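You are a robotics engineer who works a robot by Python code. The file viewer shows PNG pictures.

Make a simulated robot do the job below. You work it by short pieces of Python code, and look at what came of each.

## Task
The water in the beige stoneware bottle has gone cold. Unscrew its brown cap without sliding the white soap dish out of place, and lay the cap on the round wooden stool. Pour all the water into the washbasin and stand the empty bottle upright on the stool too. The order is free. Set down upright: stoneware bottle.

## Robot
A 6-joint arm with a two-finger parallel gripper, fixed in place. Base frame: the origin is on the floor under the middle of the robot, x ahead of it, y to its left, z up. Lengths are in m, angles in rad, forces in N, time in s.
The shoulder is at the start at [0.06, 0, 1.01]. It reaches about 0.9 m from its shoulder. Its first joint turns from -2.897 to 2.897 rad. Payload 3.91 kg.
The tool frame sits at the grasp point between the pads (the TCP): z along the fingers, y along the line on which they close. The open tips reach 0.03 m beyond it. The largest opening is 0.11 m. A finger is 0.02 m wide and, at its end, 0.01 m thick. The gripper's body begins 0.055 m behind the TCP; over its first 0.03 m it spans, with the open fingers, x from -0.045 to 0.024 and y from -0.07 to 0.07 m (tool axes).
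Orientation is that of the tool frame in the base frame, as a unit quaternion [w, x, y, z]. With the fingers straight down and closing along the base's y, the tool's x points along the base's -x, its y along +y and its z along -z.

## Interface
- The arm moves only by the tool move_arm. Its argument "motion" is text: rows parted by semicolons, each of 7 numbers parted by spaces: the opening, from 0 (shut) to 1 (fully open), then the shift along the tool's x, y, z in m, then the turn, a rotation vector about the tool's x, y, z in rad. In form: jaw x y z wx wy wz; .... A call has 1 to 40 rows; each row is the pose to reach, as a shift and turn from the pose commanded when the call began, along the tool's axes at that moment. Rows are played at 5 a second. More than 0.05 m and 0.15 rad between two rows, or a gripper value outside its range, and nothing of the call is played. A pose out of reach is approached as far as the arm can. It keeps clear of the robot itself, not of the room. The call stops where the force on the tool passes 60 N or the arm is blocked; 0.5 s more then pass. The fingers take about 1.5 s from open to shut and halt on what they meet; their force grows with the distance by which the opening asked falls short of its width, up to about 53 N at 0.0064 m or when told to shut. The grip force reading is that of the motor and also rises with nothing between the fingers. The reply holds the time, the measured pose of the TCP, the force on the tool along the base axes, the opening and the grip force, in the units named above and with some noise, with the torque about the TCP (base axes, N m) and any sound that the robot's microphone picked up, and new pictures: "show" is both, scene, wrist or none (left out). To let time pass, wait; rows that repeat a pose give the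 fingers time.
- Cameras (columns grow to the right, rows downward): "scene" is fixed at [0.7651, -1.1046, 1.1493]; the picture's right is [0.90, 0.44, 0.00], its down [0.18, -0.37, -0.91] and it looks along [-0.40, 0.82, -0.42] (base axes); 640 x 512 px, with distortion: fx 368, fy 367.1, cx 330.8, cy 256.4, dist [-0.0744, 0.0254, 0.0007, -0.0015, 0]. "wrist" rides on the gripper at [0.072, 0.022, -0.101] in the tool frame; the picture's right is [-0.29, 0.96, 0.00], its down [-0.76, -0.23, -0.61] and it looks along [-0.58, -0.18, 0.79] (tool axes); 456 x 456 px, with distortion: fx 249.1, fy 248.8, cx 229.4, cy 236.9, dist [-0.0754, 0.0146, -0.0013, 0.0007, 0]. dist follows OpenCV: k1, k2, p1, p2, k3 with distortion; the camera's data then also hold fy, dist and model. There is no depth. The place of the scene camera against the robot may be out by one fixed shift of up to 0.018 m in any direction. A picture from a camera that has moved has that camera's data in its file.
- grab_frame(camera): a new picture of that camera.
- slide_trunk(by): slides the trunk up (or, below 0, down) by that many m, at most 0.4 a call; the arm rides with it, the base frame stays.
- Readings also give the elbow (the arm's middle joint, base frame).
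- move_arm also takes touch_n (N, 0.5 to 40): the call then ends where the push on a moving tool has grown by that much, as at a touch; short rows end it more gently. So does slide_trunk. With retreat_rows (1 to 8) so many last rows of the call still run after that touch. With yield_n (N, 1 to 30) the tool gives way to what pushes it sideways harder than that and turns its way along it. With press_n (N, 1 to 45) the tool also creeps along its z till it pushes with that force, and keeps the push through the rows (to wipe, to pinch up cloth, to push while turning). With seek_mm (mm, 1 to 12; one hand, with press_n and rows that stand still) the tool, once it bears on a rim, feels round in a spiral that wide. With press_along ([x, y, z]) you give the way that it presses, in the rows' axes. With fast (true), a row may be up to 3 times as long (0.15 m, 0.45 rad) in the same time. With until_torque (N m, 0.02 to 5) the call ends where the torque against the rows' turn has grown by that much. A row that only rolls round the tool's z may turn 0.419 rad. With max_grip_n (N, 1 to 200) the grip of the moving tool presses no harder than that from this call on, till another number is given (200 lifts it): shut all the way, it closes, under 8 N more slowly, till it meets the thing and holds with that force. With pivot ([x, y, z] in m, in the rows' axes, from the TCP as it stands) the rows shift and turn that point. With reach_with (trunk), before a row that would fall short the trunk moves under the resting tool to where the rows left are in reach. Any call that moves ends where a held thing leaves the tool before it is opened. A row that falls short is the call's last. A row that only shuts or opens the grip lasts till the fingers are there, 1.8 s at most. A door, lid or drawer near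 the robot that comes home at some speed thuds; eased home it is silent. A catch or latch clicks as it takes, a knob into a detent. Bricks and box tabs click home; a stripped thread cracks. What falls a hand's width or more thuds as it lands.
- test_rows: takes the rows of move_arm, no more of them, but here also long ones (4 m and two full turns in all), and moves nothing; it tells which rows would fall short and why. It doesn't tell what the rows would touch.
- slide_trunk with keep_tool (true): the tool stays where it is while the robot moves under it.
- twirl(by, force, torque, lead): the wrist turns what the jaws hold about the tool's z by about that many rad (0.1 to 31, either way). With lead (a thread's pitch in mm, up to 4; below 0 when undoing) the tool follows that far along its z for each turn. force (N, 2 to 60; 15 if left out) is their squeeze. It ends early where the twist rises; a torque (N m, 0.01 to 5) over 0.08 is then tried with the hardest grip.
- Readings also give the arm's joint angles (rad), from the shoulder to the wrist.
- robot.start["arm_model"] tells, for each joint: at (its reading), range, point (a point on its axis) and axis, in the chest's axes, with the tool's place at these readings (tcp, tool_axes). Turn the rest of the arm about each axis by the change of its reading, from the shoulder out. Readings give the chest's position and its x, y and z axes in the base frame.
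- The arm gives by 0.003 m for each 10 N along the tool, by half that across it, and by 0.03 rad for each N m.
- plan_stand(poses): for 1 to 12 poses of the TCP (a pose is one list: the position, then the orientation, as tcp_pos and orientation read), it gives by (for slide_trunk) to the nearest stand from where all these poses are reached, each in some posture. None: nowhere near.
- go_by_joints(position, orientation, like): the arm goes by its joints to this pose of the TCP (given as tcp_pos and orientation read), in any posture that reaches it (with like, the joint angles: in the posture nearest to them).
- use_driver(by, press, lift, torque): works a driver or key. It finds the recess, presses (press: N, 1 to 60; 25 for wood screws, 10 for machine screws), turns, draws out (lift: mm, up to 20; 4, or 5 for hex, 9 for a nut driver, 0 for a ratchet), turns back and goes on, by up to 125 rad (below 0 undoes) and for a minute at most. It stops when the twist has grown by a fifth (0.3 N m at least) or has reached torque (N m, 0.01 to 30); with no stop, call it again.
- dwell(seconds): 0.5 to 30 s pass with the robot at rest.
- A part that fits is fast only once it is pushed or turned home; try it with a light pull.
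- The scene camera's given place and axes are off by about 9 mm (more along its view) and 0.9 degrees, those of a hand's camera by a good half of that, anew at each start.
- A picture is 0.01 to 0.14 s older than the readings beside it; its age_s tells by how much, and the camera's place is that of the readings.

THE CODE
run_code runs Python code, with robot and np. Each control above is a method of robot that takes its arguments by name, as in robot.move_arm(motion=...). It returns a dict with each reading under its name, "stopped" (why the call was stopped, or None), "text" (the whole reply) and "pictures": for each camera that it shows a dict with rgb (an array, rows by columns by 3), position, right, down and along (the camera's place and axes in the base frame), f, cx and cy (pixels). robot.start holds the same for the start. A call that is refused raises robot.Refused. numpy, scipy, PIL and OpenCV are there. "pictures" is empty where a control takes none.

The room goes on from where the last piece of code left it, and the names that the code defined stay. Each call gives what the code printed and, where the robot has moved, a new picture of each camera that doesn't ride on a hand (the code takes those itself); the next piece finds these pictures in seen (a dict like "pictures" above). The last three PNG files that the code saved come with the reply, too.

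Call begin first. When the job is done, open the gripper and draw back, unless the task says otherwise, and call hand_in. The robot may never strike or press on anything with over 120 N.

Request:
begin()

```text
The code runs in /workdir/runs/start0.
time: 0.0
tcp_pos: [0.3982, 0.0855, 1.1567]
orientation: [0.0, 0.0, 1.0, 0.0]
ft_force: [0.1, -0.3, 0.4]
torque: [0.0, 0.0, 0.01]
grip_width: 0.1101
gripper_force: 0.1
joint angles: [-0.243, 0.113, 0.0, 1.408, 0.0, 1.62, 0.243]
elbow: [0.0709, 0.0021, 1.3738]
trunk travel left (down, up): [-0.45, 0.14]
chest position: [0.0004, 0.0009, 1.0092]
chest axes: [[1.0, 0.0002, -0.0003], [-0.0002, 1.0, -0.0006], [0.0003, 0.0006, 1.0]]
at 0 s; pictures: scene
```

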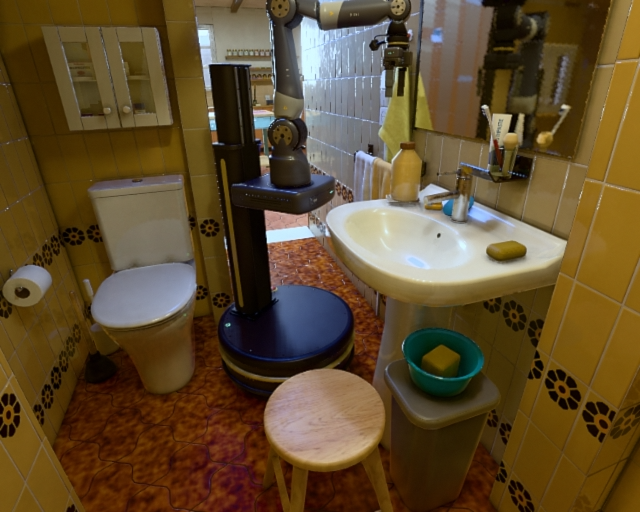

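```python
import numpy as np, cv2
from PIL import Image
print({k:(v if k!='pictures' else list(v.keys())) for k,v in robot.start.items()})
r=robot.grab_frame(camera='wrist')
print(r.keys())
p=r['pictures']['wrist']
print({k:v for k,v in p.items() if k!='rgb'})
Image.fromarray(p['rgb']).resize((912,912),Image.LANCZOS).save('w.png')
s=robot.start['pictures']['scene']
print({k:v for k,v in s.items() if k!='rgb'})
Image.fromarray(s['rgb'][100:320,300:600]).resize((1200,880),Image.LANCZOS).save('s.png')
```

```text
{'stopped': None, 'text': 'time: 0.0\ntcp_pos: [0.3982, 0.0855, 1.1567]\norientation: [0.0, 0.0, 1.0, 0.0]\nft_force: [0.1, -0.3, 0.4]\ntorque: [0.0, 0.0, 0.01]\ngrip_width: 0.1101\ngripper_force: 0.1\njoint angles: [-0.243, 0.113, 0.0, 1.408, 0.0, 1.62, 0.243]\nelbow: [0.0709, 0.0021, 1.3738]\ntrunk travel left (down, up): [-0.45, 0.14]\nchest position: [0.0004, 0.0009, 1.0092]\nchest axes: [[1.0, 0.0002, -0.0003], [-0.0002, 1.0, -0.0006], [0.0003, 0.0006, 1.0]]', 'time': 0.0, 'tcp_pos': [0.3982, 0.0855, 1.1567], 'orientation': [0.0, 0.0, 1.0, 0.0], 'ft_force': [0.1, -0.3, 0.4], 'torque': [0.0, 0.0, 0.01], 'grip_width': 0.1101, 'gripper_force': 0.1, 'joint angles': [-0.243, 0.113, 0.0, 1.408, 0.0, 1.62, 0.243], 'elbow': [0.0709, 0.0021, 1.3738], 'trunk travel left (down, up)': [-0.45, 0.14], 'chest position': [0.0004, 0.0009, 1.0092], 'chest axes': [[1.0, 0.0002, -0.0003], [-0.0002, 1.0, -0.0006], [0.0003, 0.0006, 1.0]], 'pictures': ['scene', 'wrist'], 'arm_model': {'at': [-0.24312, 0.11414, 0.0, 1.40813, 0.0, 1.61949, 0.24278], 'range': [[-2.86234, 2.86234], [-1.46608, 2.05949], [0.0, 0.0], [0.03491, 2.6529], [-2.86234, 2.86234], [-2.00713, 2.00713], [-3.00197, 3.00197]], 'point': [[0.0598, -0.0005, -0.1655], [0.0597, -0.0006, 0.0002], [0.0718, 0.0023, 0.1087],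 [0.0709, 0.002, 0.3652], [0.1766, 0.0282, 0.3405], [0.3981, 0.0831, 0.3517], [0.3981, 0.0832, 0.2817]], 'axis': [[0.0003, 0.0006, -1.0], [-0.2407, 0.9706, 0.0005], [0.0, 0.0, 0.0], [-0.2407, 0.9706, 0.0005], [0.9694, 0.2404, 0.049], [-0.2407, 0.9706, 0.0004], [0.0003, 0.0005, -1.0]], 'slides': [False, False, False, False, False, False, False], 'tcp': [0.3981, 0.0832, 0.1467], 'tool_axes': [[-1.0, -0.0002, -0.0003], [-0.0002, 1.0, 0.0005], [0.0003, 0.0005, -1.0]]}}
dict_keys(['stopped', 'text', 'taken', 'pictures'])
{'position': array([0.3266, 0.1062, 1.2588]), 'right': array([ 0.2891,  0.9573, -0.002 ]), 'down': array([ 0.7606, -0.2284,  0.6076]), 'along': array([ 0.5812, -0.1773, -0.7942]), 'f': 249.1, 'cx': 229.4, 'cy': 236.9, 'fy': 248.8, 'dist': array([-0.0754,  0.0146, -0.0013,  0.0007,  0.    ]), 'model': 'radial', 'age_s': 0.126}
{'position': array([ 0.7651, -1.1046,  1.1493]), 'right': array([0.8986, 0.4387, 0.    ]), 'down': array([ 0.1829, -0.3746, -0.909 ]), 'along': array([-0.3987,  0.8168, -0.4169]), 'f': 368.0, 'cx': 330.8, 'cy': 256.4, 'fy': 367.1, 'dist': array([-0.0744,  0.0254,  0.0007, -0.0015,  0.    ]), 'model': 'radial', 'age_s': 0.109}
at 0 s; pictures: w.png, s.png
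```

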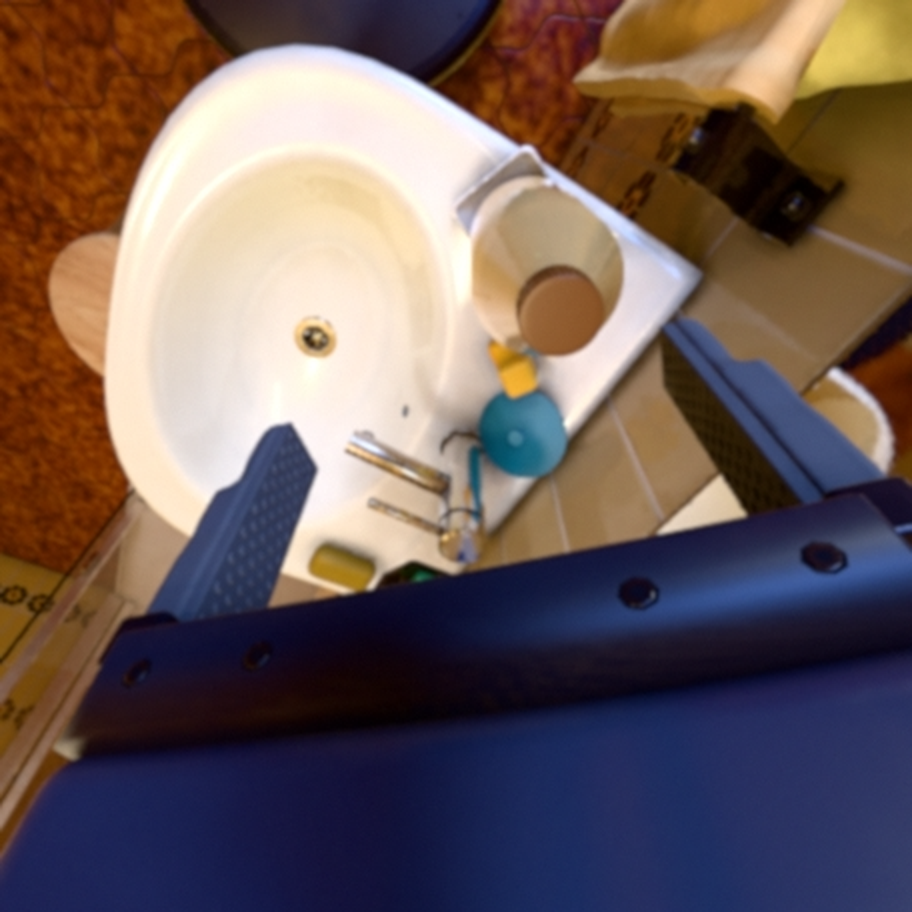

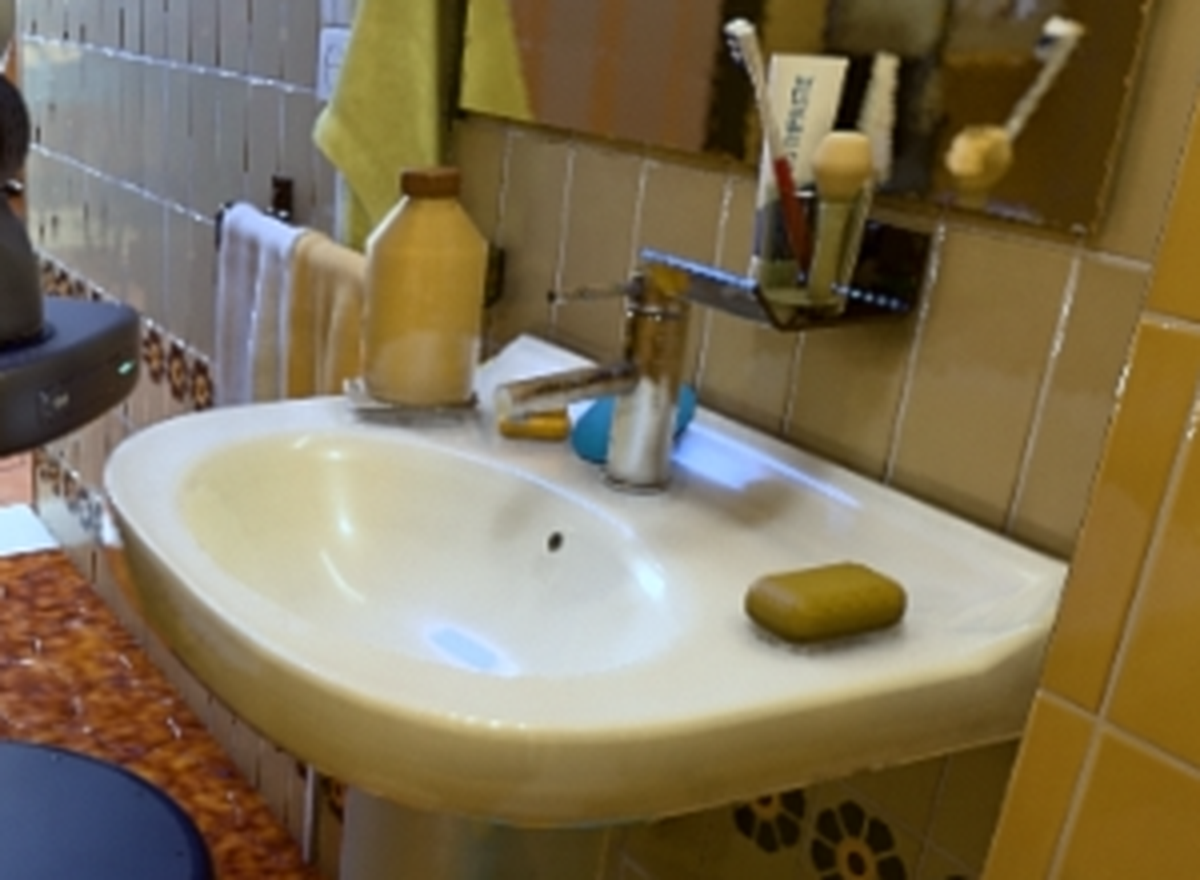

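```python
from scipy.spatial.transform import Rotation as Rot
def Kd(p):
    return np.array([[p['f'],0,p['cx']],[0,p.get('fy',p['f']),p['cy']],[0,0,1.]]), np.array(p.get('dist',np.zeros(5)),float)
def Rc(p):
    R=np.array([p['right'],p['down'],p['along']],float).T
    u,_,vt=np.linalg.svd(R); return u@vt
def ray(p,u,v):
    K,d=Kd(p)
    x=cv2.undistortPointsIter(np.array([[[u,v]]],float),K,d,None,None,(cv2.TERM_CRITERIA_COUNT|cv2.TERM_CRITERIA_EPS,50,1e-9))[0,0]
    w=Rc(p)@np.array([x[0],x[1],1.]); return np.array(p['position'],float), w/np.linalg.norm(w)
def proj(p,X):
    K,d=Kd(p); X=np.atleast_2d(np.array(X,float))
    Y=(X-np.array(p['position']))@Rc(p)
    return cv2.projectPoints(Y,np.zeros(3),np.zeros(3),K,d)[0][:,0]
def tri(*obs):
    A=np.zeros((3,3));b=np.zeros(3);rs=[]
    for p,u,v in obs:
        o,w=ray(p,u,v);M=np.eye(3)-np.outer(w,w);A+=M;b+=M@o;rs.append((o,M))
    X=np.linalg.solve(A,b)
    return X.round(4),[round(float(np.linalg.norm(M@(X-o))),4) for o,M in rs]
def onz(p,u,v,z):
    o,w=ray(p,u,v);return (o+w*(z-o[2])/w[2]).round(4)
def crop(p,x0,y0,x1,y1,k,name):
    Image.fromarray(p['rgb'][y0:y1,x0:x1]).resize(((x1-x0)*k,(y1-y0)*k),Image.BICUBIC).save(name)
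S0=robot.start['pictures']['scene'];W0=p
print('cap',tri((S0,407.3,142.8),(W0,281,157)))
print('soap',tri((S0,506,248),(W0,171,283)))
print('corner',tri((S0,431,184),(W0,350,137)))
print('overflow',tri((S0,438.3,235),(W0,202.5,205.5)))
print('spout',tri((S0,425,200),(W0,177,221)))
crop(S0,370,130,470,230,9,'s.png')
crop(W0,210,55,350,255,5,'w.png')
```

```text
cap (array([0.439 , 0.134 , 0.9878]), [0.0042, 0.0042])
soap (array([ 0.7856, -0.1987,  0.797 ]), [0.0106, 0.0106])
corner (array([0.5037, 0.2718, 0.8254]), [0.0063, 0.0063])
overflow (array([ 0.6001, -0.0409,  0.7469]), [0.0063, 0.0063])
spout (array([ 0.5572, -0.0689,  0.8583]), [0.0035, 0.0035])
at 0 s; pictures: s.png, w.png
```

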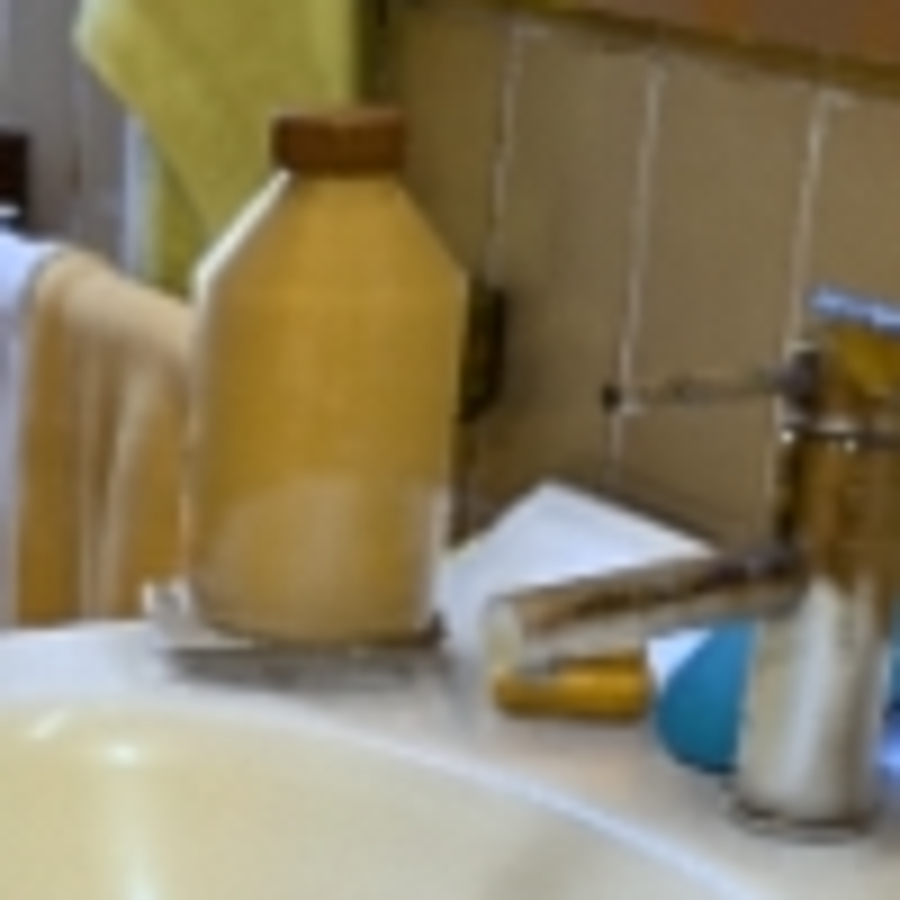

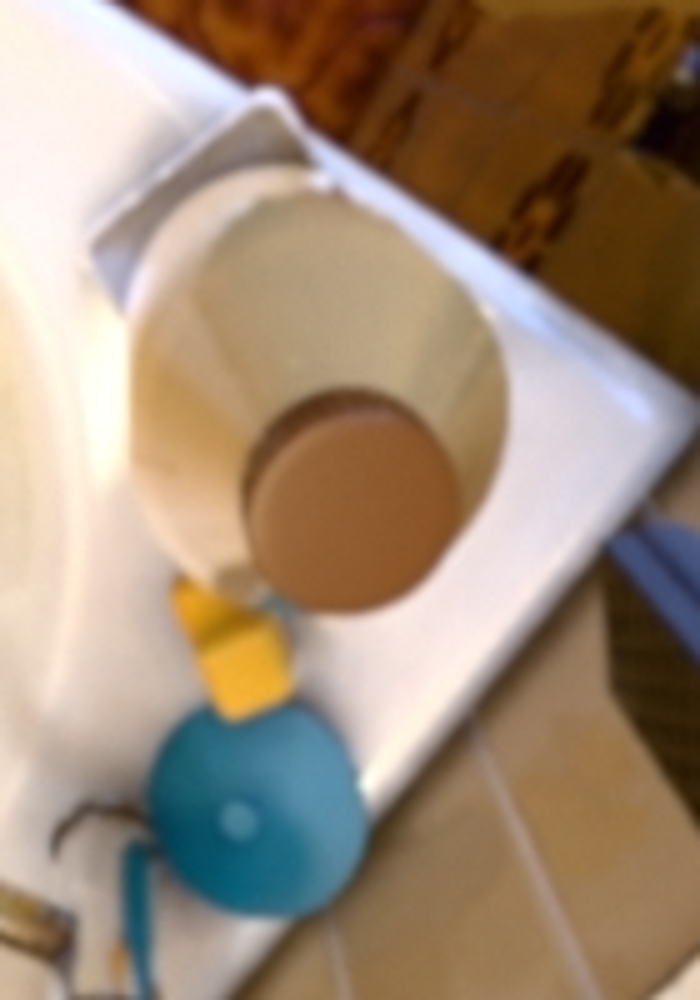

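```python
for z in (0.42,0.45,0.48): print('stool',z,[onz(S0,u,v,z)[:2] for u,v in [(324,415),(265,420),(385,412),(322,369),(325,462)]])
print('basin rim',[onz(S0,u,v,0.81)[:2] for u,v in [(327,218),(345,250),(380,275),(430,283),(500,275),(565,243),(431,184),(385,200)]])
print('bowl',[onz(S0,u,v,0.80)[:2] for u,v in [(346,222),(380,208),(440,218),(473,250),(430,270),(380,255)]])
def q2R(q): return Rot.from_quat([q[1],q[2],q[3],q[0]]).as_matrix()
def R2q(R):
    q=Rot.from_matrix(R).as_quat(); return [float(q[3]),float(q[0]),float(q[1]),float(q[2])]
ST={'r':robot.start,'jaw':1.0}
def upd(r):
    if 'tcp_pos' in r: ST['r']=r
    return r
def pose():
    r=ST['r']; return np.array(r['tcp_pos']),q2R(r['orientation'])
def brief(r=None):
    r=r or ST['r']
    print('t',r['time'],'pos',r['tcp_pos'],'q',r['orientation'],'F',r['ft_force'],'T',r['torque'],'w',r['grip_width'],'gf',r['gripper_force'],'\n  J',r['joint angles'],'elbow',r['elbow'],'trunk',r['trunk travel left (down, up)'],'stopped',r['stopped'], {k:v for k,v in r.items() if 'sound' in k or 'heard' in k})
def fmt(rows): return '; '.join(' '.join('%.5f'%x for x in row) for row in rows)
def relrow(p0,R0,p,R,jaw):
    return [jaw,*(R0.T@(np.array(p)-p0)),*Rot.from_matrix(R0.T@R).as_rotvec()]
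def path(p0,R0,p1,R1,ds=0.03,da=0.1,ease=True):
    d=np.linalg.norm(p1-p0); rv=Rot.from_matrix(R0.T@R1).as_rotvec(); a=np.linalg.norm(rv)
    m=max(d/ds,a/da)
    n=max(1,int(np.ceil(m*(1.5 if ease else 1))))
    out=[]
    for i in range(1,n+1):
        s=i/n
        if ease: s=s*s*(3-2*s)
        out.append((p0+(p1-p0)*s,R0@Rot.from_rotvec(rv*s).as_matrix()))
    return out
def play(poses,jaw=None,hold=0,**kw):
    if jaw is None: jaw=ST['jaw']
    ST['jaw']=jaw
    poses=list(poses)+[poses[-1]]*hold
    p0,R0=pose()
    while poses:
        ch,poses=poses[:40],poses[40:]
        r=upd(robot.move_arm(motion=fmt([relrow(p0,R0,p,R,jaw) for p,R in ch]),**kw))
        p0,R0=ch[-1]
        if r['stopped']: break
    return r
def goto(p=None,R=None,jaw=None,ds=0.035,da=0.12,ease=True,hold=0,**kw):
    p0,R0=pose()
    p=p0 if p is None else np.array(p,float); R=R0 if R is None else R
    return play(path(p0,R0,p,R,ds,da,ease),jaw,hold,**kw)
def test(plist):
    p0,R0=pose()
    r=robot.test_rows(motion=fmt([relrow(p0,R0,p,R,ST['jaw']) for p,R in plist])); print(r['text']); return r
def Rz(a): return Rot.from_euler('z',a,degrees=True).as_matrix()
RD=q2R([0,0,1,0])
def down(yaw): return Rz(yaw)@RD
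def wrist(name='w.png',k=2):
    p=robot.grab_frame(camera='wrist')['pictures']['wrist']
    if name: Image.fromarray(p['rgb']).resize((456*k,456*k),Image.BICUBIC).save(name)
    return p
def scene():
    return robot.grab_frame(camera='scene')['pictures']['scene']
r=goto([0.33,0.03,1.10],down(0)); brief()
W1=wrist('w1.png')
```

```text
stool 0.42 [array([ 0.4649, -0.5272]), array([ 0.3434, -0.6044]), array([ 0.5975, -0.453 ]), array([ 0.3847, -0.3823]), array([ 0.5251, -0.6406])]
stool 0.45 [array([ 0.4772, -0.5509]), array([ 0.3607, -0.625 ]), array([ 0.6044, -0.4798]), array([ 0.4003, -0.412 ]), array([ 0.535 , -0.6597])]
stool 0.48 [array([ 0.4896, -0.5747]), array([ 0.378 , -0.6455]), array([ 0.6113, -0.5066]), array([ 0.416 , -0.4417]), array([ 0.5449, -0.6788])]
basin rim [array([ 0.3146, -0.2065]), array([ 0.4544, -0.3937]), array([ 0.5679, -0.4769]), array([ 0.6657, -0.4665]), array([ 0.7879, -0.3706]), array([ 0.9285, -0.1117]), array([0.4946, 0.3514]), array([0.4045, 0.0477])]
bowl [array([ 0.3662, -0.1881]), array([ 0.4091, -0.0151]), array([ 0.6029, -0.0296]), array([ 0.7212, -0.2372]), array([ 0.6503, -0.3901]), array([ 0.5293, -0.3636])]
t 1.4 pos [0.3297, 0.0273, 1.0991] q [0.001, 0.0, 1.0, 0.0] F [-0.1, 0.0, -0.7] T [0.03, 0.03, 0.0] w 0.1101 gf 0.1 
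  J [-0.101, -0.08, 0.0, 1.761, 0.0, 1.459, 0.101] elbow [0.0052, -0.0045, 1.3675] trunk [-0.45, 0.14] stopped None {}
at 1 s; pictures: scene, w1.png
```

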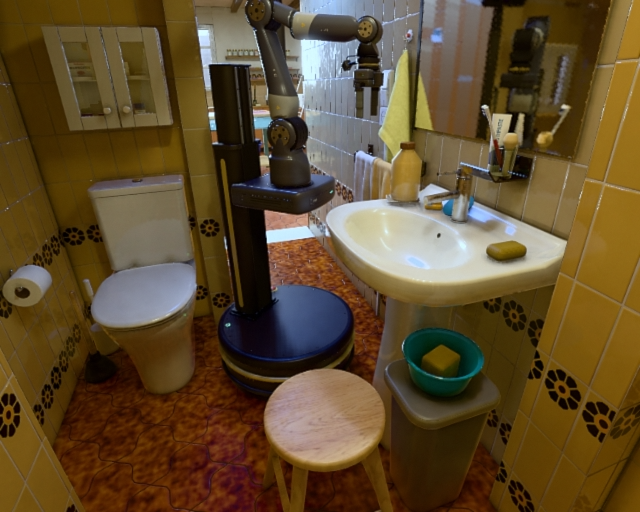

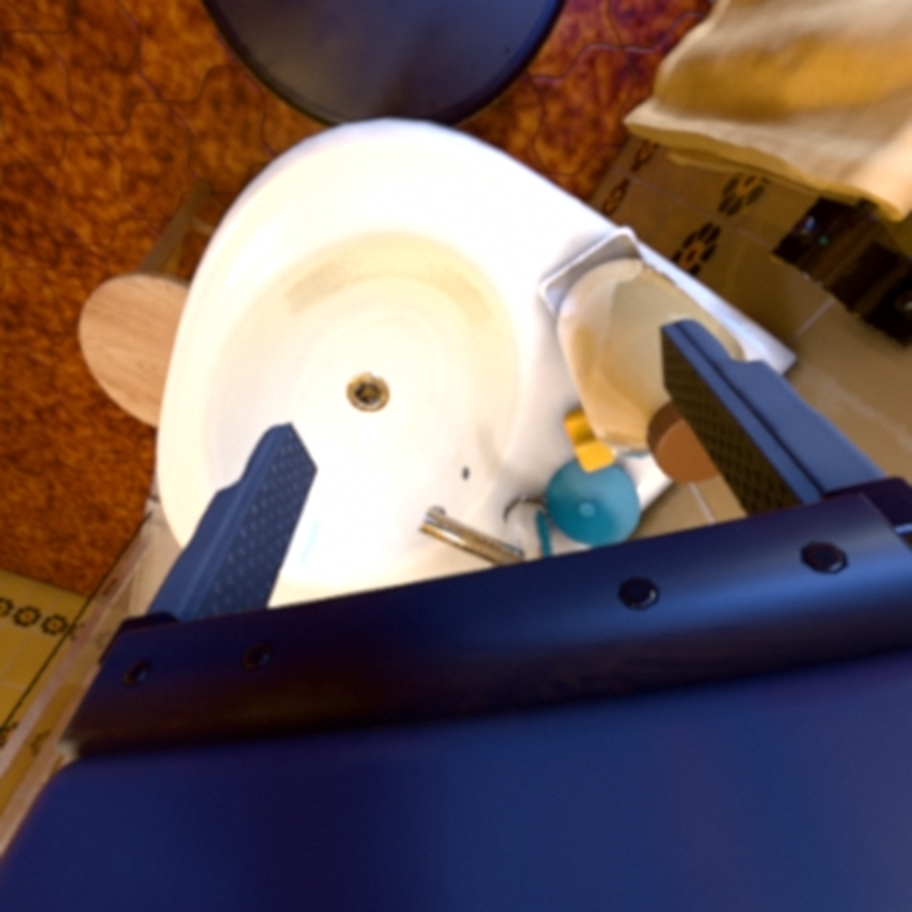

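```python
r=goto([0.44,0.05,1.10],down(60)); brief()
W2=wrist('w2.png')
r=goto([0.50,0.05,1.09],down(130)); brief()
W3=wrist('w3.png')
```

```text
t 5.1 pos [0.4395, 0.0524, 1.1009] q [-0.002, -0.499, 0.866, -0.001] F [-0.1, -0.5, -0.3] T [0.01, 0.0, 0.0] w 0.1101 gf 0.0 
  J [-0.136, 0.227, 0.0, 1.449, -0.003, 1.47, -0.908] elbow [0.1128, 0.0069, 1.3686] trunk [-0.45, 0.14] stopped None {}
t 8.6 pos [0.5022, 0.048, 1.0899] q [0.001, 0.907, -0.421, -0.001] F [0.7, -0.3, 0.3] T [0.03, 0.0, 0.01] w 0.1101 gf 0.1 
  J [-0.108, 0.394, 0.0, 1.272, 0.002, 1.477, -2.164] elbow [0.1741, 0.0142, 1.3582] trunk [-0.45, 0.14] stopped None {}
at 9 s; pictures: scene, w2.png, w3.png
```

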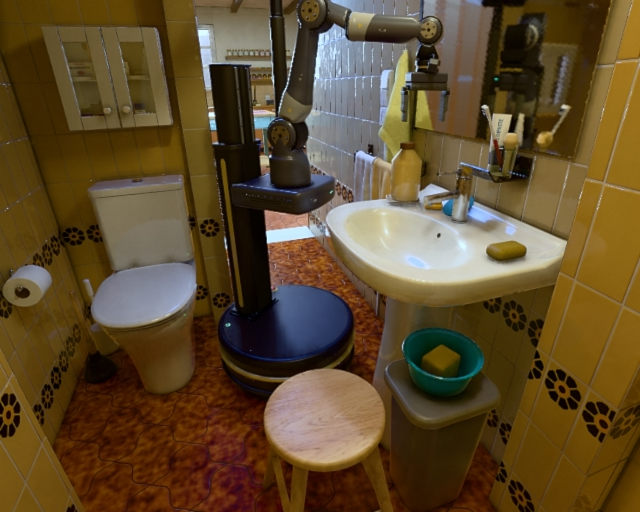

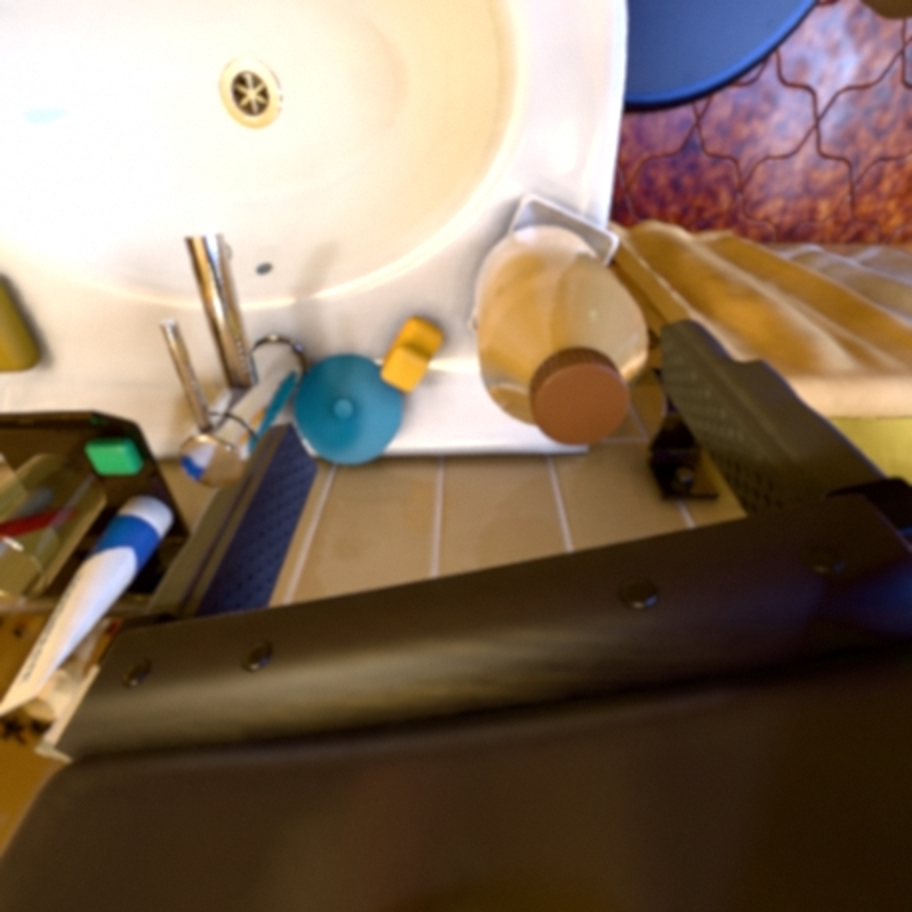

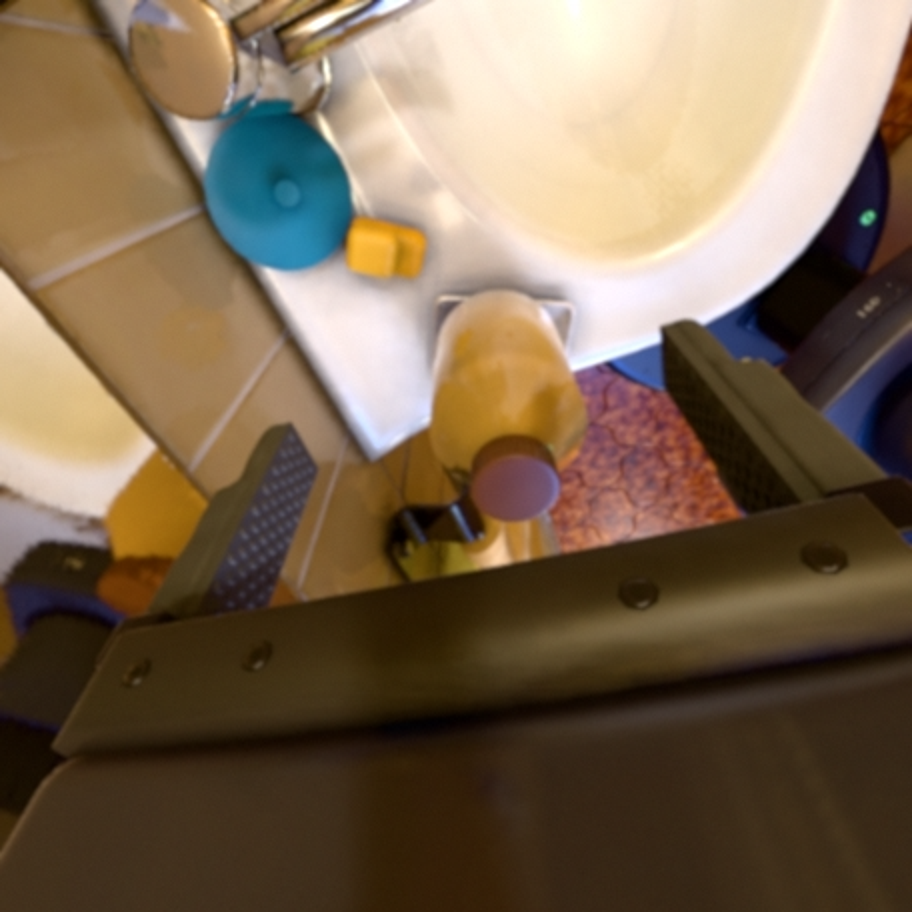

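```python
print('cap',tri((W0,281,157),(W2,290,201.3),(W3,257.5,243)))
print('drain',tri((W0,157.5,168.5),(W1,184,196),(W2,125.5,47)))
print('overflow',tri((W0,202.5,205.5),(W1,233,236.3),(W2,132,134.3)))
print('knob',tri((W0,257.5,219),(W1,293.3,255),(W2,171.7,204),(W3,143.5,96.5)))
print('dish c1',tri((W0,228,105),(W1,269.5,145),(W2,263,97.5),(W3,287.5,151.5)))
print('dish c2',tri((W0,264,73),(W1,314,114.5),(W2,309.5,118)))
print('dish c3',tri((W2,236,161),(W3,219,148.5)))
print('corner',tri((W0,350,137),(W1,398,179),(W3,186.5,230)))
print('spout end',tri((W0,177,221),(W1,213,261),(W2,102,118.5)))
print('lever end',tri((W0,185.5,251.5),(W2,84,161)))
print('tap top',tri((W0,230,272),(W2,106,229),(W3,90,28)))
crop(W2,220,80,340,230,7,'a.png');crop(W3,200,130,310,270,7,'b.png');crop(W1,255,100,385,250,7,'c.png')
```

```text
cap (array([0.4358, 0.131 , 0.9764]), [0.0041, 0.0015, 0.0042])
drain (array([ 0.5051, -0.1445,  0.6531]), [0.0032, 0.0021, 0.005])
overflow (array([ 0.5932, -0.0451,  0.744 ]), [0.0028, 0.0017, 0.0043])
knob (array([0.6207, 0.0749, 0.8155]), [0.0037, 0.0037, 0.0037, 0.0048])
dish c1 (array([0.3944, 0.0735, 0.7905]), [0.0083, 0.0039, 0.004, 0.009])
dish c2 (array([0.3648, 0.1456, 0.8061]), [0.004, 0.0024, 0.0056])
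dish c3 (array([0.4942, 0.1155, 0.7641]), [0.0028, 0.0028])
corner (array([0.4998, 0.2676, 0.819 ]), [0.0037, 0.0046, 0.0073])
spout end (array([ 0.5502, -0.0719,  0.8615]), [0.0042, 0.0022, 0.0052])
lever end (array([ 0.5855, -0.0581,  0.9129]), [0.0028, 0.0028])
tap top (array([0.6504, 0.0084, 0.9235]), [0.0018, 0.0018, 0.0006])
at 9 s; pictures: a.png, b.png, c.png
```

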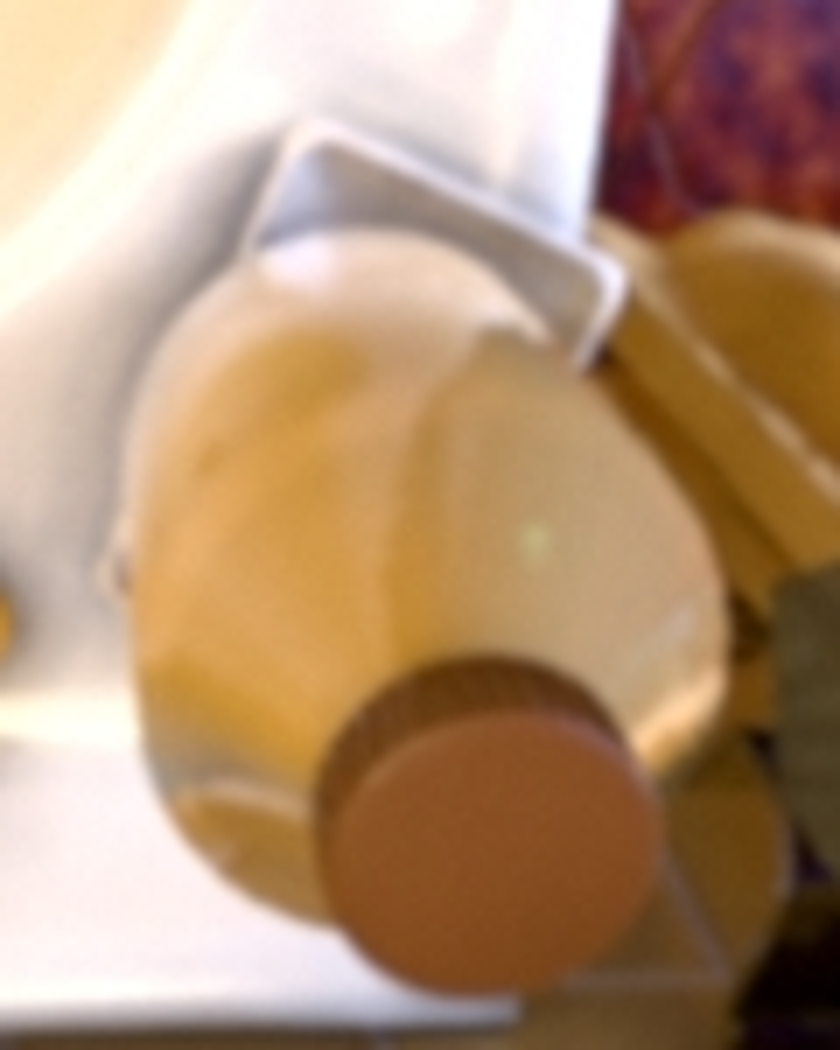

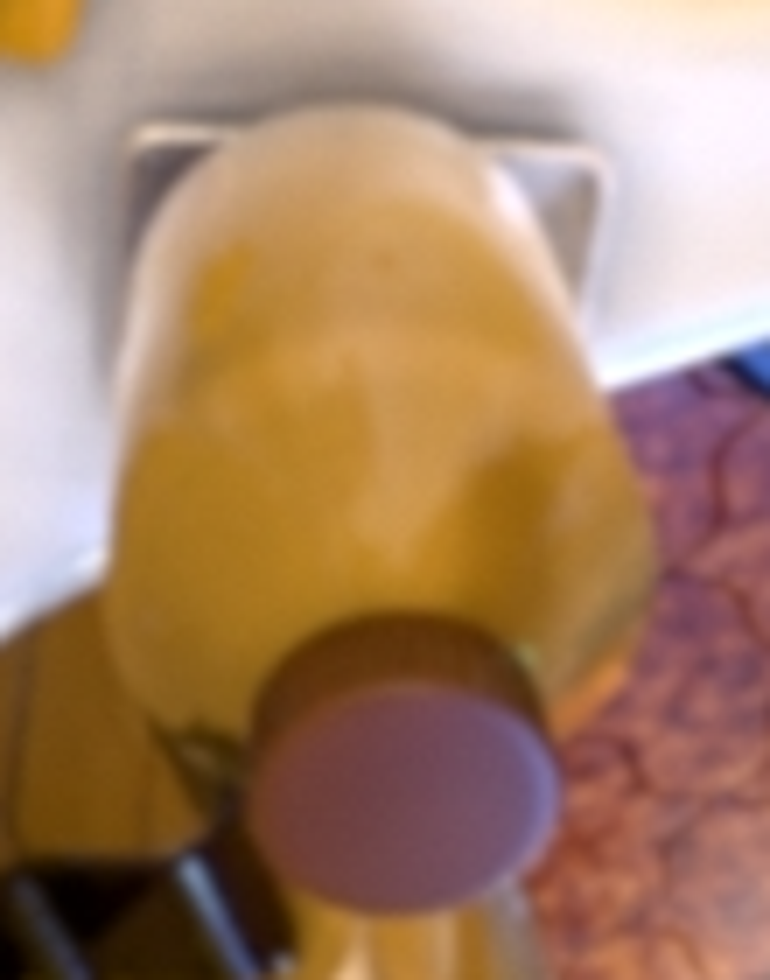

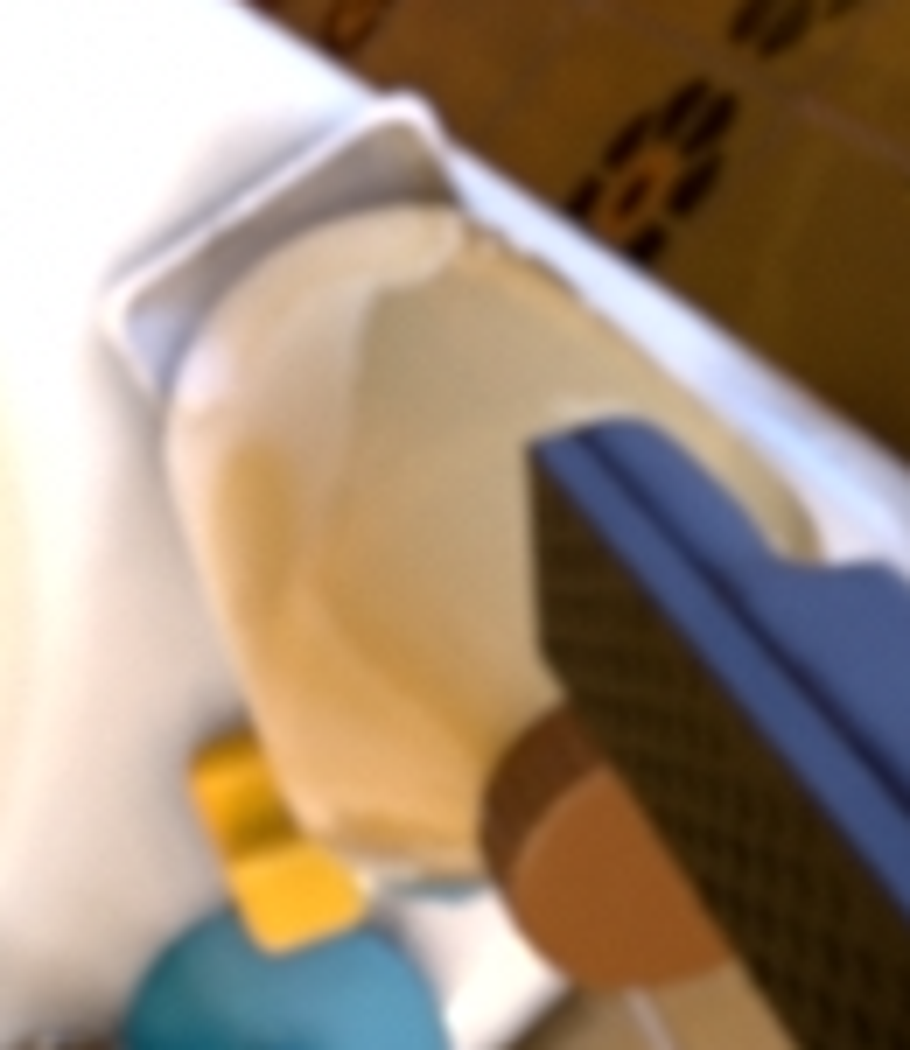

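```python
V=[]
for yaw in (150,90,30,-30):
    r=goto([0.436,0.131,1.07],down(yaw),hold=2); brief()
    w=wrist(None); w['tcp']=pose(); V.append(w)
Image.fromarray(np.vstack([np.hstack([V[0]['rgb'],V[1]['rgb']]),np.hstack([V[2]['rgb'],V[3]['rgb']])])).resize((1368,1368),Image.BICUBIC).save('w.png')
```

```text
t 10.4 pos [0.4342, 0.1319, 1.0706] q [-0.002, 0.966, -0.26, 0.0] F [0.8, 0.9, 0.5] T [0.0, -0.03, -0.01] w 0.1101 gf 0.0 
  J [-0.337, 0.279, 0.0, 1.477, 0.005, 1.384, -2.279] elbow [0.127, 0.0223, 1.366] trunk [-0.45, 0.14] stopped None {}
t 13.8 pos [0.4373, 0.1307, 1.0689] q [0.0, -0.707, 0.707, -0.002] F [-1.7, -0.7, 1.0] T [0.01, -0.02, 0.0] w 0.1101 gf 0.1 
  J [-0.335, 0.286, 0.0, 1.475, -0.002, 1.377, -1.234] elbow [0.1296, 0.0249, 1.3671] trunk [-0.45, 0.14] stopped None {}
t 17.2 pos [0.436, 0.1302, 1.0704] q [0.001, -0.261, 0.965, 0.004] F [-0.7, -0.1, 0.1] T [-0.01, 0.03, -0.02] w 0.1101 gf 0.1 
  J [-0.33, 0.281, 0.0, 1.48, 0.009, 1.379, -0.197] elbow [0.1308, 0.0248, 1.3703] trunk [-0.45, 0.14] stopped None {}
t 20.5 pos [0.4351, 0.1313, 1.0686] q [-0.001, 0.259, 0.966, -0.001] F [0.0, 0.0, -0.3] T [0.02, 0.01, 0.02] w 0.1101 gf 0.1 
  J [-0.339, 0.286, 0.0, 1.475, -0.002, 1.384, 0.862] elbow [0.1292, 0.0238, 1.3685] trunk [-0.45, 0.14] stopped None {}
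at 21 s; pictures: scene, w.png
```

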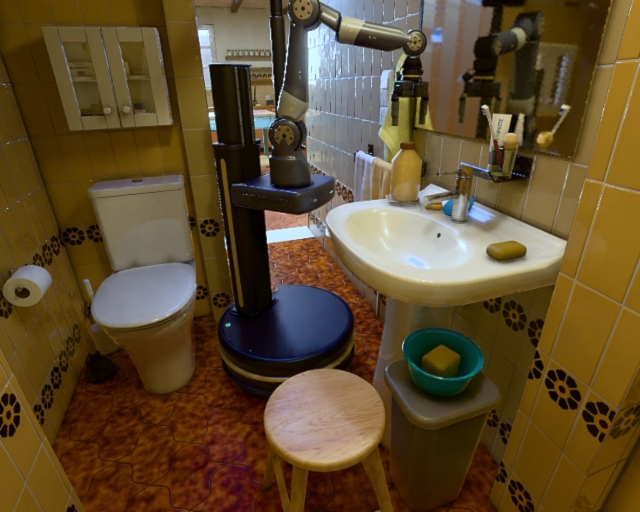

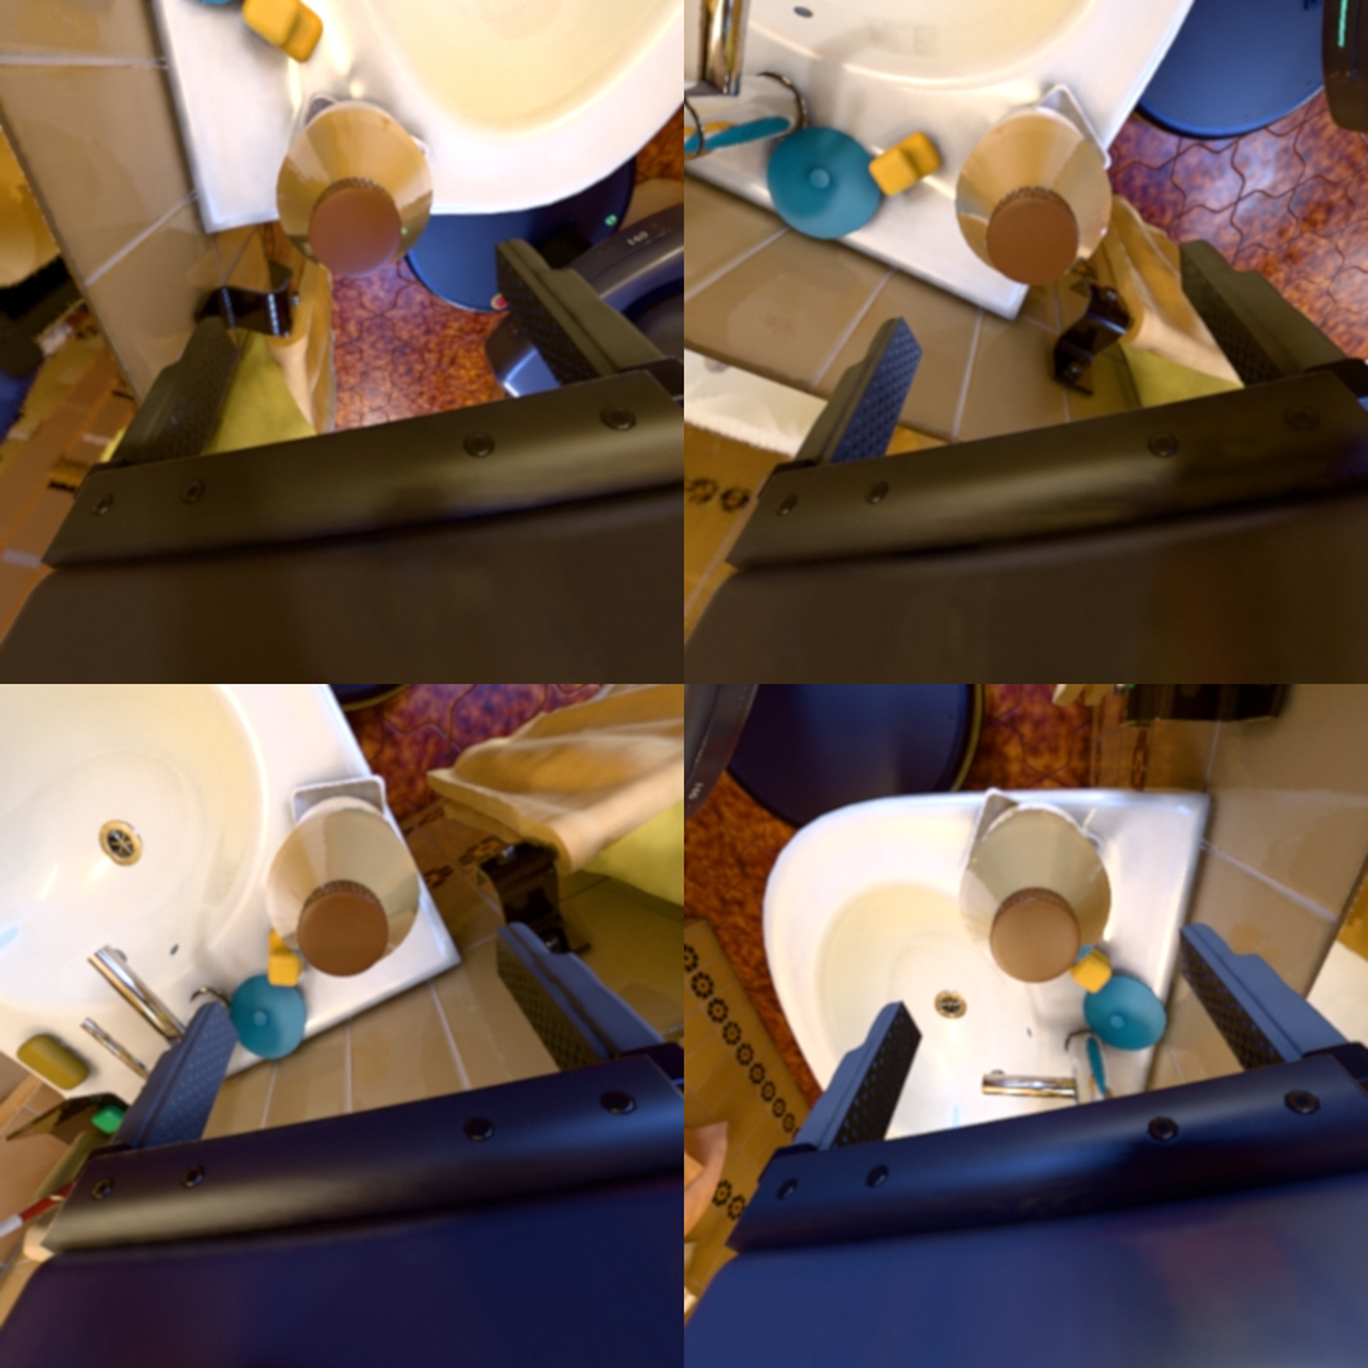

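```python
from scipy.optimize import least_squares
CT=np.array([0.072,0.022,-0.101])
def corr(p,dx):
    # dx: shift (camera axes), rotvec (camera axes)
    R=Rc(p); q=dict(p); q['position']=np.array(p['position'])+R@dx[:3]
    R2=R@Rot.from_rotvec(dx[3:6]).as_matrix(); q['right'],q['down'],q['along']=R2.T; return q
views={'S0':S0,'W0':W0,'W1':W1,'W2':W2,'W3':W3,'V0':V[0],'V1':V[1],'V2':V[2],'V3':V[3]}
OBS={
'cap':{'S0':(407.3,142.8),'W0':(281,157),'W2':(290.3,201.5),'W3':(257.5,243.6),'V0':(237.3,154),'V1':(232,160.7),'V2':(228.7,166),'V3':(233.3,170.7)},
'drain':{'W0':(157.5,168.5),'W1':(184,196),'W2':(125.5,47),'V2':(80.7,106),'V3':(177.3,213.3)},
'overflow':{'S0':(438.3,235),'W0':(202.5,205.5),'W1':(233,236.3),'W2':(132,134.3),'V1':(79.3,8),'V2':(116,176.7),'V3':(230,232)},
'knob':{'W0':(257.5,219),'W1':(293.3,255),'W2':(171.7,204),'W3':(143.5,96.5),'V1':(90.7,118.7),'V2':(173.3,222.7),'V3':(289.3,223.3)},
'corner':{'S0':(431,183.5),'W0':(350,137),'W1':(398,179),'W3':(186.5,230),'V0':(138,155),'V1':(220.7,213.3),'V2':(306.7,184.7),'V3':(349.3,74)},
'soap':{'S0':(506.5,249.5),'W0':(171,283),'V2':(34.7,252)},
'spout':{'S0':(425,200),'W0':(177,221),'W1':(213,261),'W2':(102,118.5),'V2':(65,180),'V3':(199,266)},
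'lever':{'S0':(438,174),'W0':(185.5,251.5),'W2':(84,161),'V2':(56.7,224.7)},
}
def BA(OBS,views,verbose=True):
    names=list(OBS); vn=list(views)
    X0=np.array([tri(*[(views[v],*uv) for v,uv in OBS[n].items()])[0] for n in names])
    def cams(x):
        out={}
        for i,v in enumerate(vn):
            out[v]=corr(views[v],x[6:12]) if v[0]=='S' else corr(views[v],x[:6]+x[12+6*i:18+6*i])
        return out
    n0=12+6*len(vn)
    def res(x):
        c=cams(x);X=x[n0:].reshape(-1,3);o=[]
        for n,P in zip(names,X):
            for v,uv in OBS[n].items(): o+=list((proj(c[v],P)[0]-np.array(uv)+0.2)/0.7)
        o+=list(x[:3]/0.004)+list(x[3:6]/0.008)+list(x[6:9]/0.009)+list(x[9:12]/0.012)
        o+=list((x[12:n0].reshape(-1,6)/np.array([.0008]*3+[.002]*3)).ravel())
        return np.array(o)
    s=least_squares(res,np.r_[np.zeros(n0),X0.ravel()],loss='soft_l1',x_scale=0.01)
    x=s.x;c=cams(x);P=dict(zip(names,x[n0:].reshape(-1,3)))
    if verbose:
        print('wrist',x[:6].round(4),'scene',x[6:12].round(4))
        for n in names: print(n,P[n].round(4),{v:round(float(np.linalg.norm(proj(c[v],P[n])[0]-uv+0.2)),1) for v,uv in OBS[n].items()})
    return x[:6],x[6:12],P,c
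DW,DS,PT,CAM=BA(OBS,views)
```

```text
wrist [-0.0039  0.0015  0.0004 -0.0066  0.     -0.0079] scene [-0.0005  0.0006  0.0049 -0.0015 -0.0068  0.0134]
cap [0.4391 0.1274 0.983 ] {'S0': 0.1, 'W0': 0.7, 'W2': 0.3, 'W3': 0.3, 'V0': 0.4, 'V1': 0.8, 'V2': 0.2, 'V3': 0.4}
drain [ 0.5151 -0.153   0.6439] {'W0': 0.3, 'W1': 0.2, 'W2': 0.1, 'V2': 0.3, 'V3': 0.1}
overflow [ 0.5993 -0.049   0.7446] {'S0': 0.3, 'W0': 0.2, 'W1': 0.6, 'W2': 0.1, 'V1': 0.2, 'V2': 0.1, 'V3': 0.3}
knob [0.6226 0.0743 0.8201] {'W0': 0.7, 'W1': 1.1, 'W2': 0.2, 'W3': 0.7, 'V1': 0.4, 'V2': 0.2, 'V3': 1.0}
corner [0.5011 0.2656 0.8214] {'S0': 0.5, 'W0': 0.6, 'W1': 0.3, 'W3': 0.7, 'V0': 0.5, 'V1': 1.0, 'V2': 0.7, 'V3': 0.3}
soap [ 0.786  -0.209   0.7942] {'S0': 0.7, 'W0': 1.0, 'V2': 0.4}
spout [ 0.5572 -0.0778  0.8582] {'S0': 1.2, 'W0': 1.1, 'W1': 0.8, 'W2': 0.2, 'V2': 0.5, 'V3': 1.6}
lever [ 0.5811 -0.0567  0.9277] {'S0': 0.1, 'W0': 0.7, 'W2': 0.1, 'V2': 0.2}
at 21 s; pictures: none, as the robot has not moved
```

```python
def circ(c,r,n=72,R=np.eye(3)):
    a=np.linspace(0,2*np.pi,n+1); return np.array(c)+(np.c_[r*np.cos(a),r*np.sin(a),0*a])@R.T
def overlay(p,curves,box,k,name=None,dots=True):
    x0,y0,x1,y1=box
    im=np.ascontiguousarray(np.array(Image.fromarray(p['rgb'][y0:y1,x0:x1]).resize(((x1-x0)*k,(y1-y0)*k),Image.BICUBIC)))
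    cols=[(255,0,0),(0,255,0),(0,0,255),(255,0,255),(0,255,255),(255,255,0)]
    for i,c in enumerate(curves):
        uv=(proj(p,c)-[x0,y0]+0.5)*k-0.5
        for u,v in uv:
            if abs(u)<1e4 and abs(v)<1e4: cv2.circle(im,(int(round(u)),int(round(v))),1,cols[i%6],-1)
    if name: Image.fromarray(im).save(name)
    return im
cx,cy=0.4391,0.1274
def bottle(cx,cy,zt,rc=0.0245,hc=0.02,rb=0.047,hs=0.06,H=0.185):
    return [circ([cx,cy,zt],rc),circ([cx,cy,zt-hc],rc),circ([cx,cy,zt-hs],rb),circ([cx,cy,zt-H],rb)]
cur=bottle(cx,cy,0.983)
overlay(CAM['S0'],cur,(375,130,445,215),10,'a.png')
ims=[overlay(CAM[v],cur,b,5) for v,b in [('W2',(220,90,340,240)),('W3',(195,125,315,275)),('V1',(170,50,290,200)),('V3',(170,60,290,210))]]
Image.fromarray(np.vstack([np.hstack(ims[:2]),np.hstack(ims[2:])])).save('b.png')
```

```text
at 21 s; pictures: a.png, b.png
```

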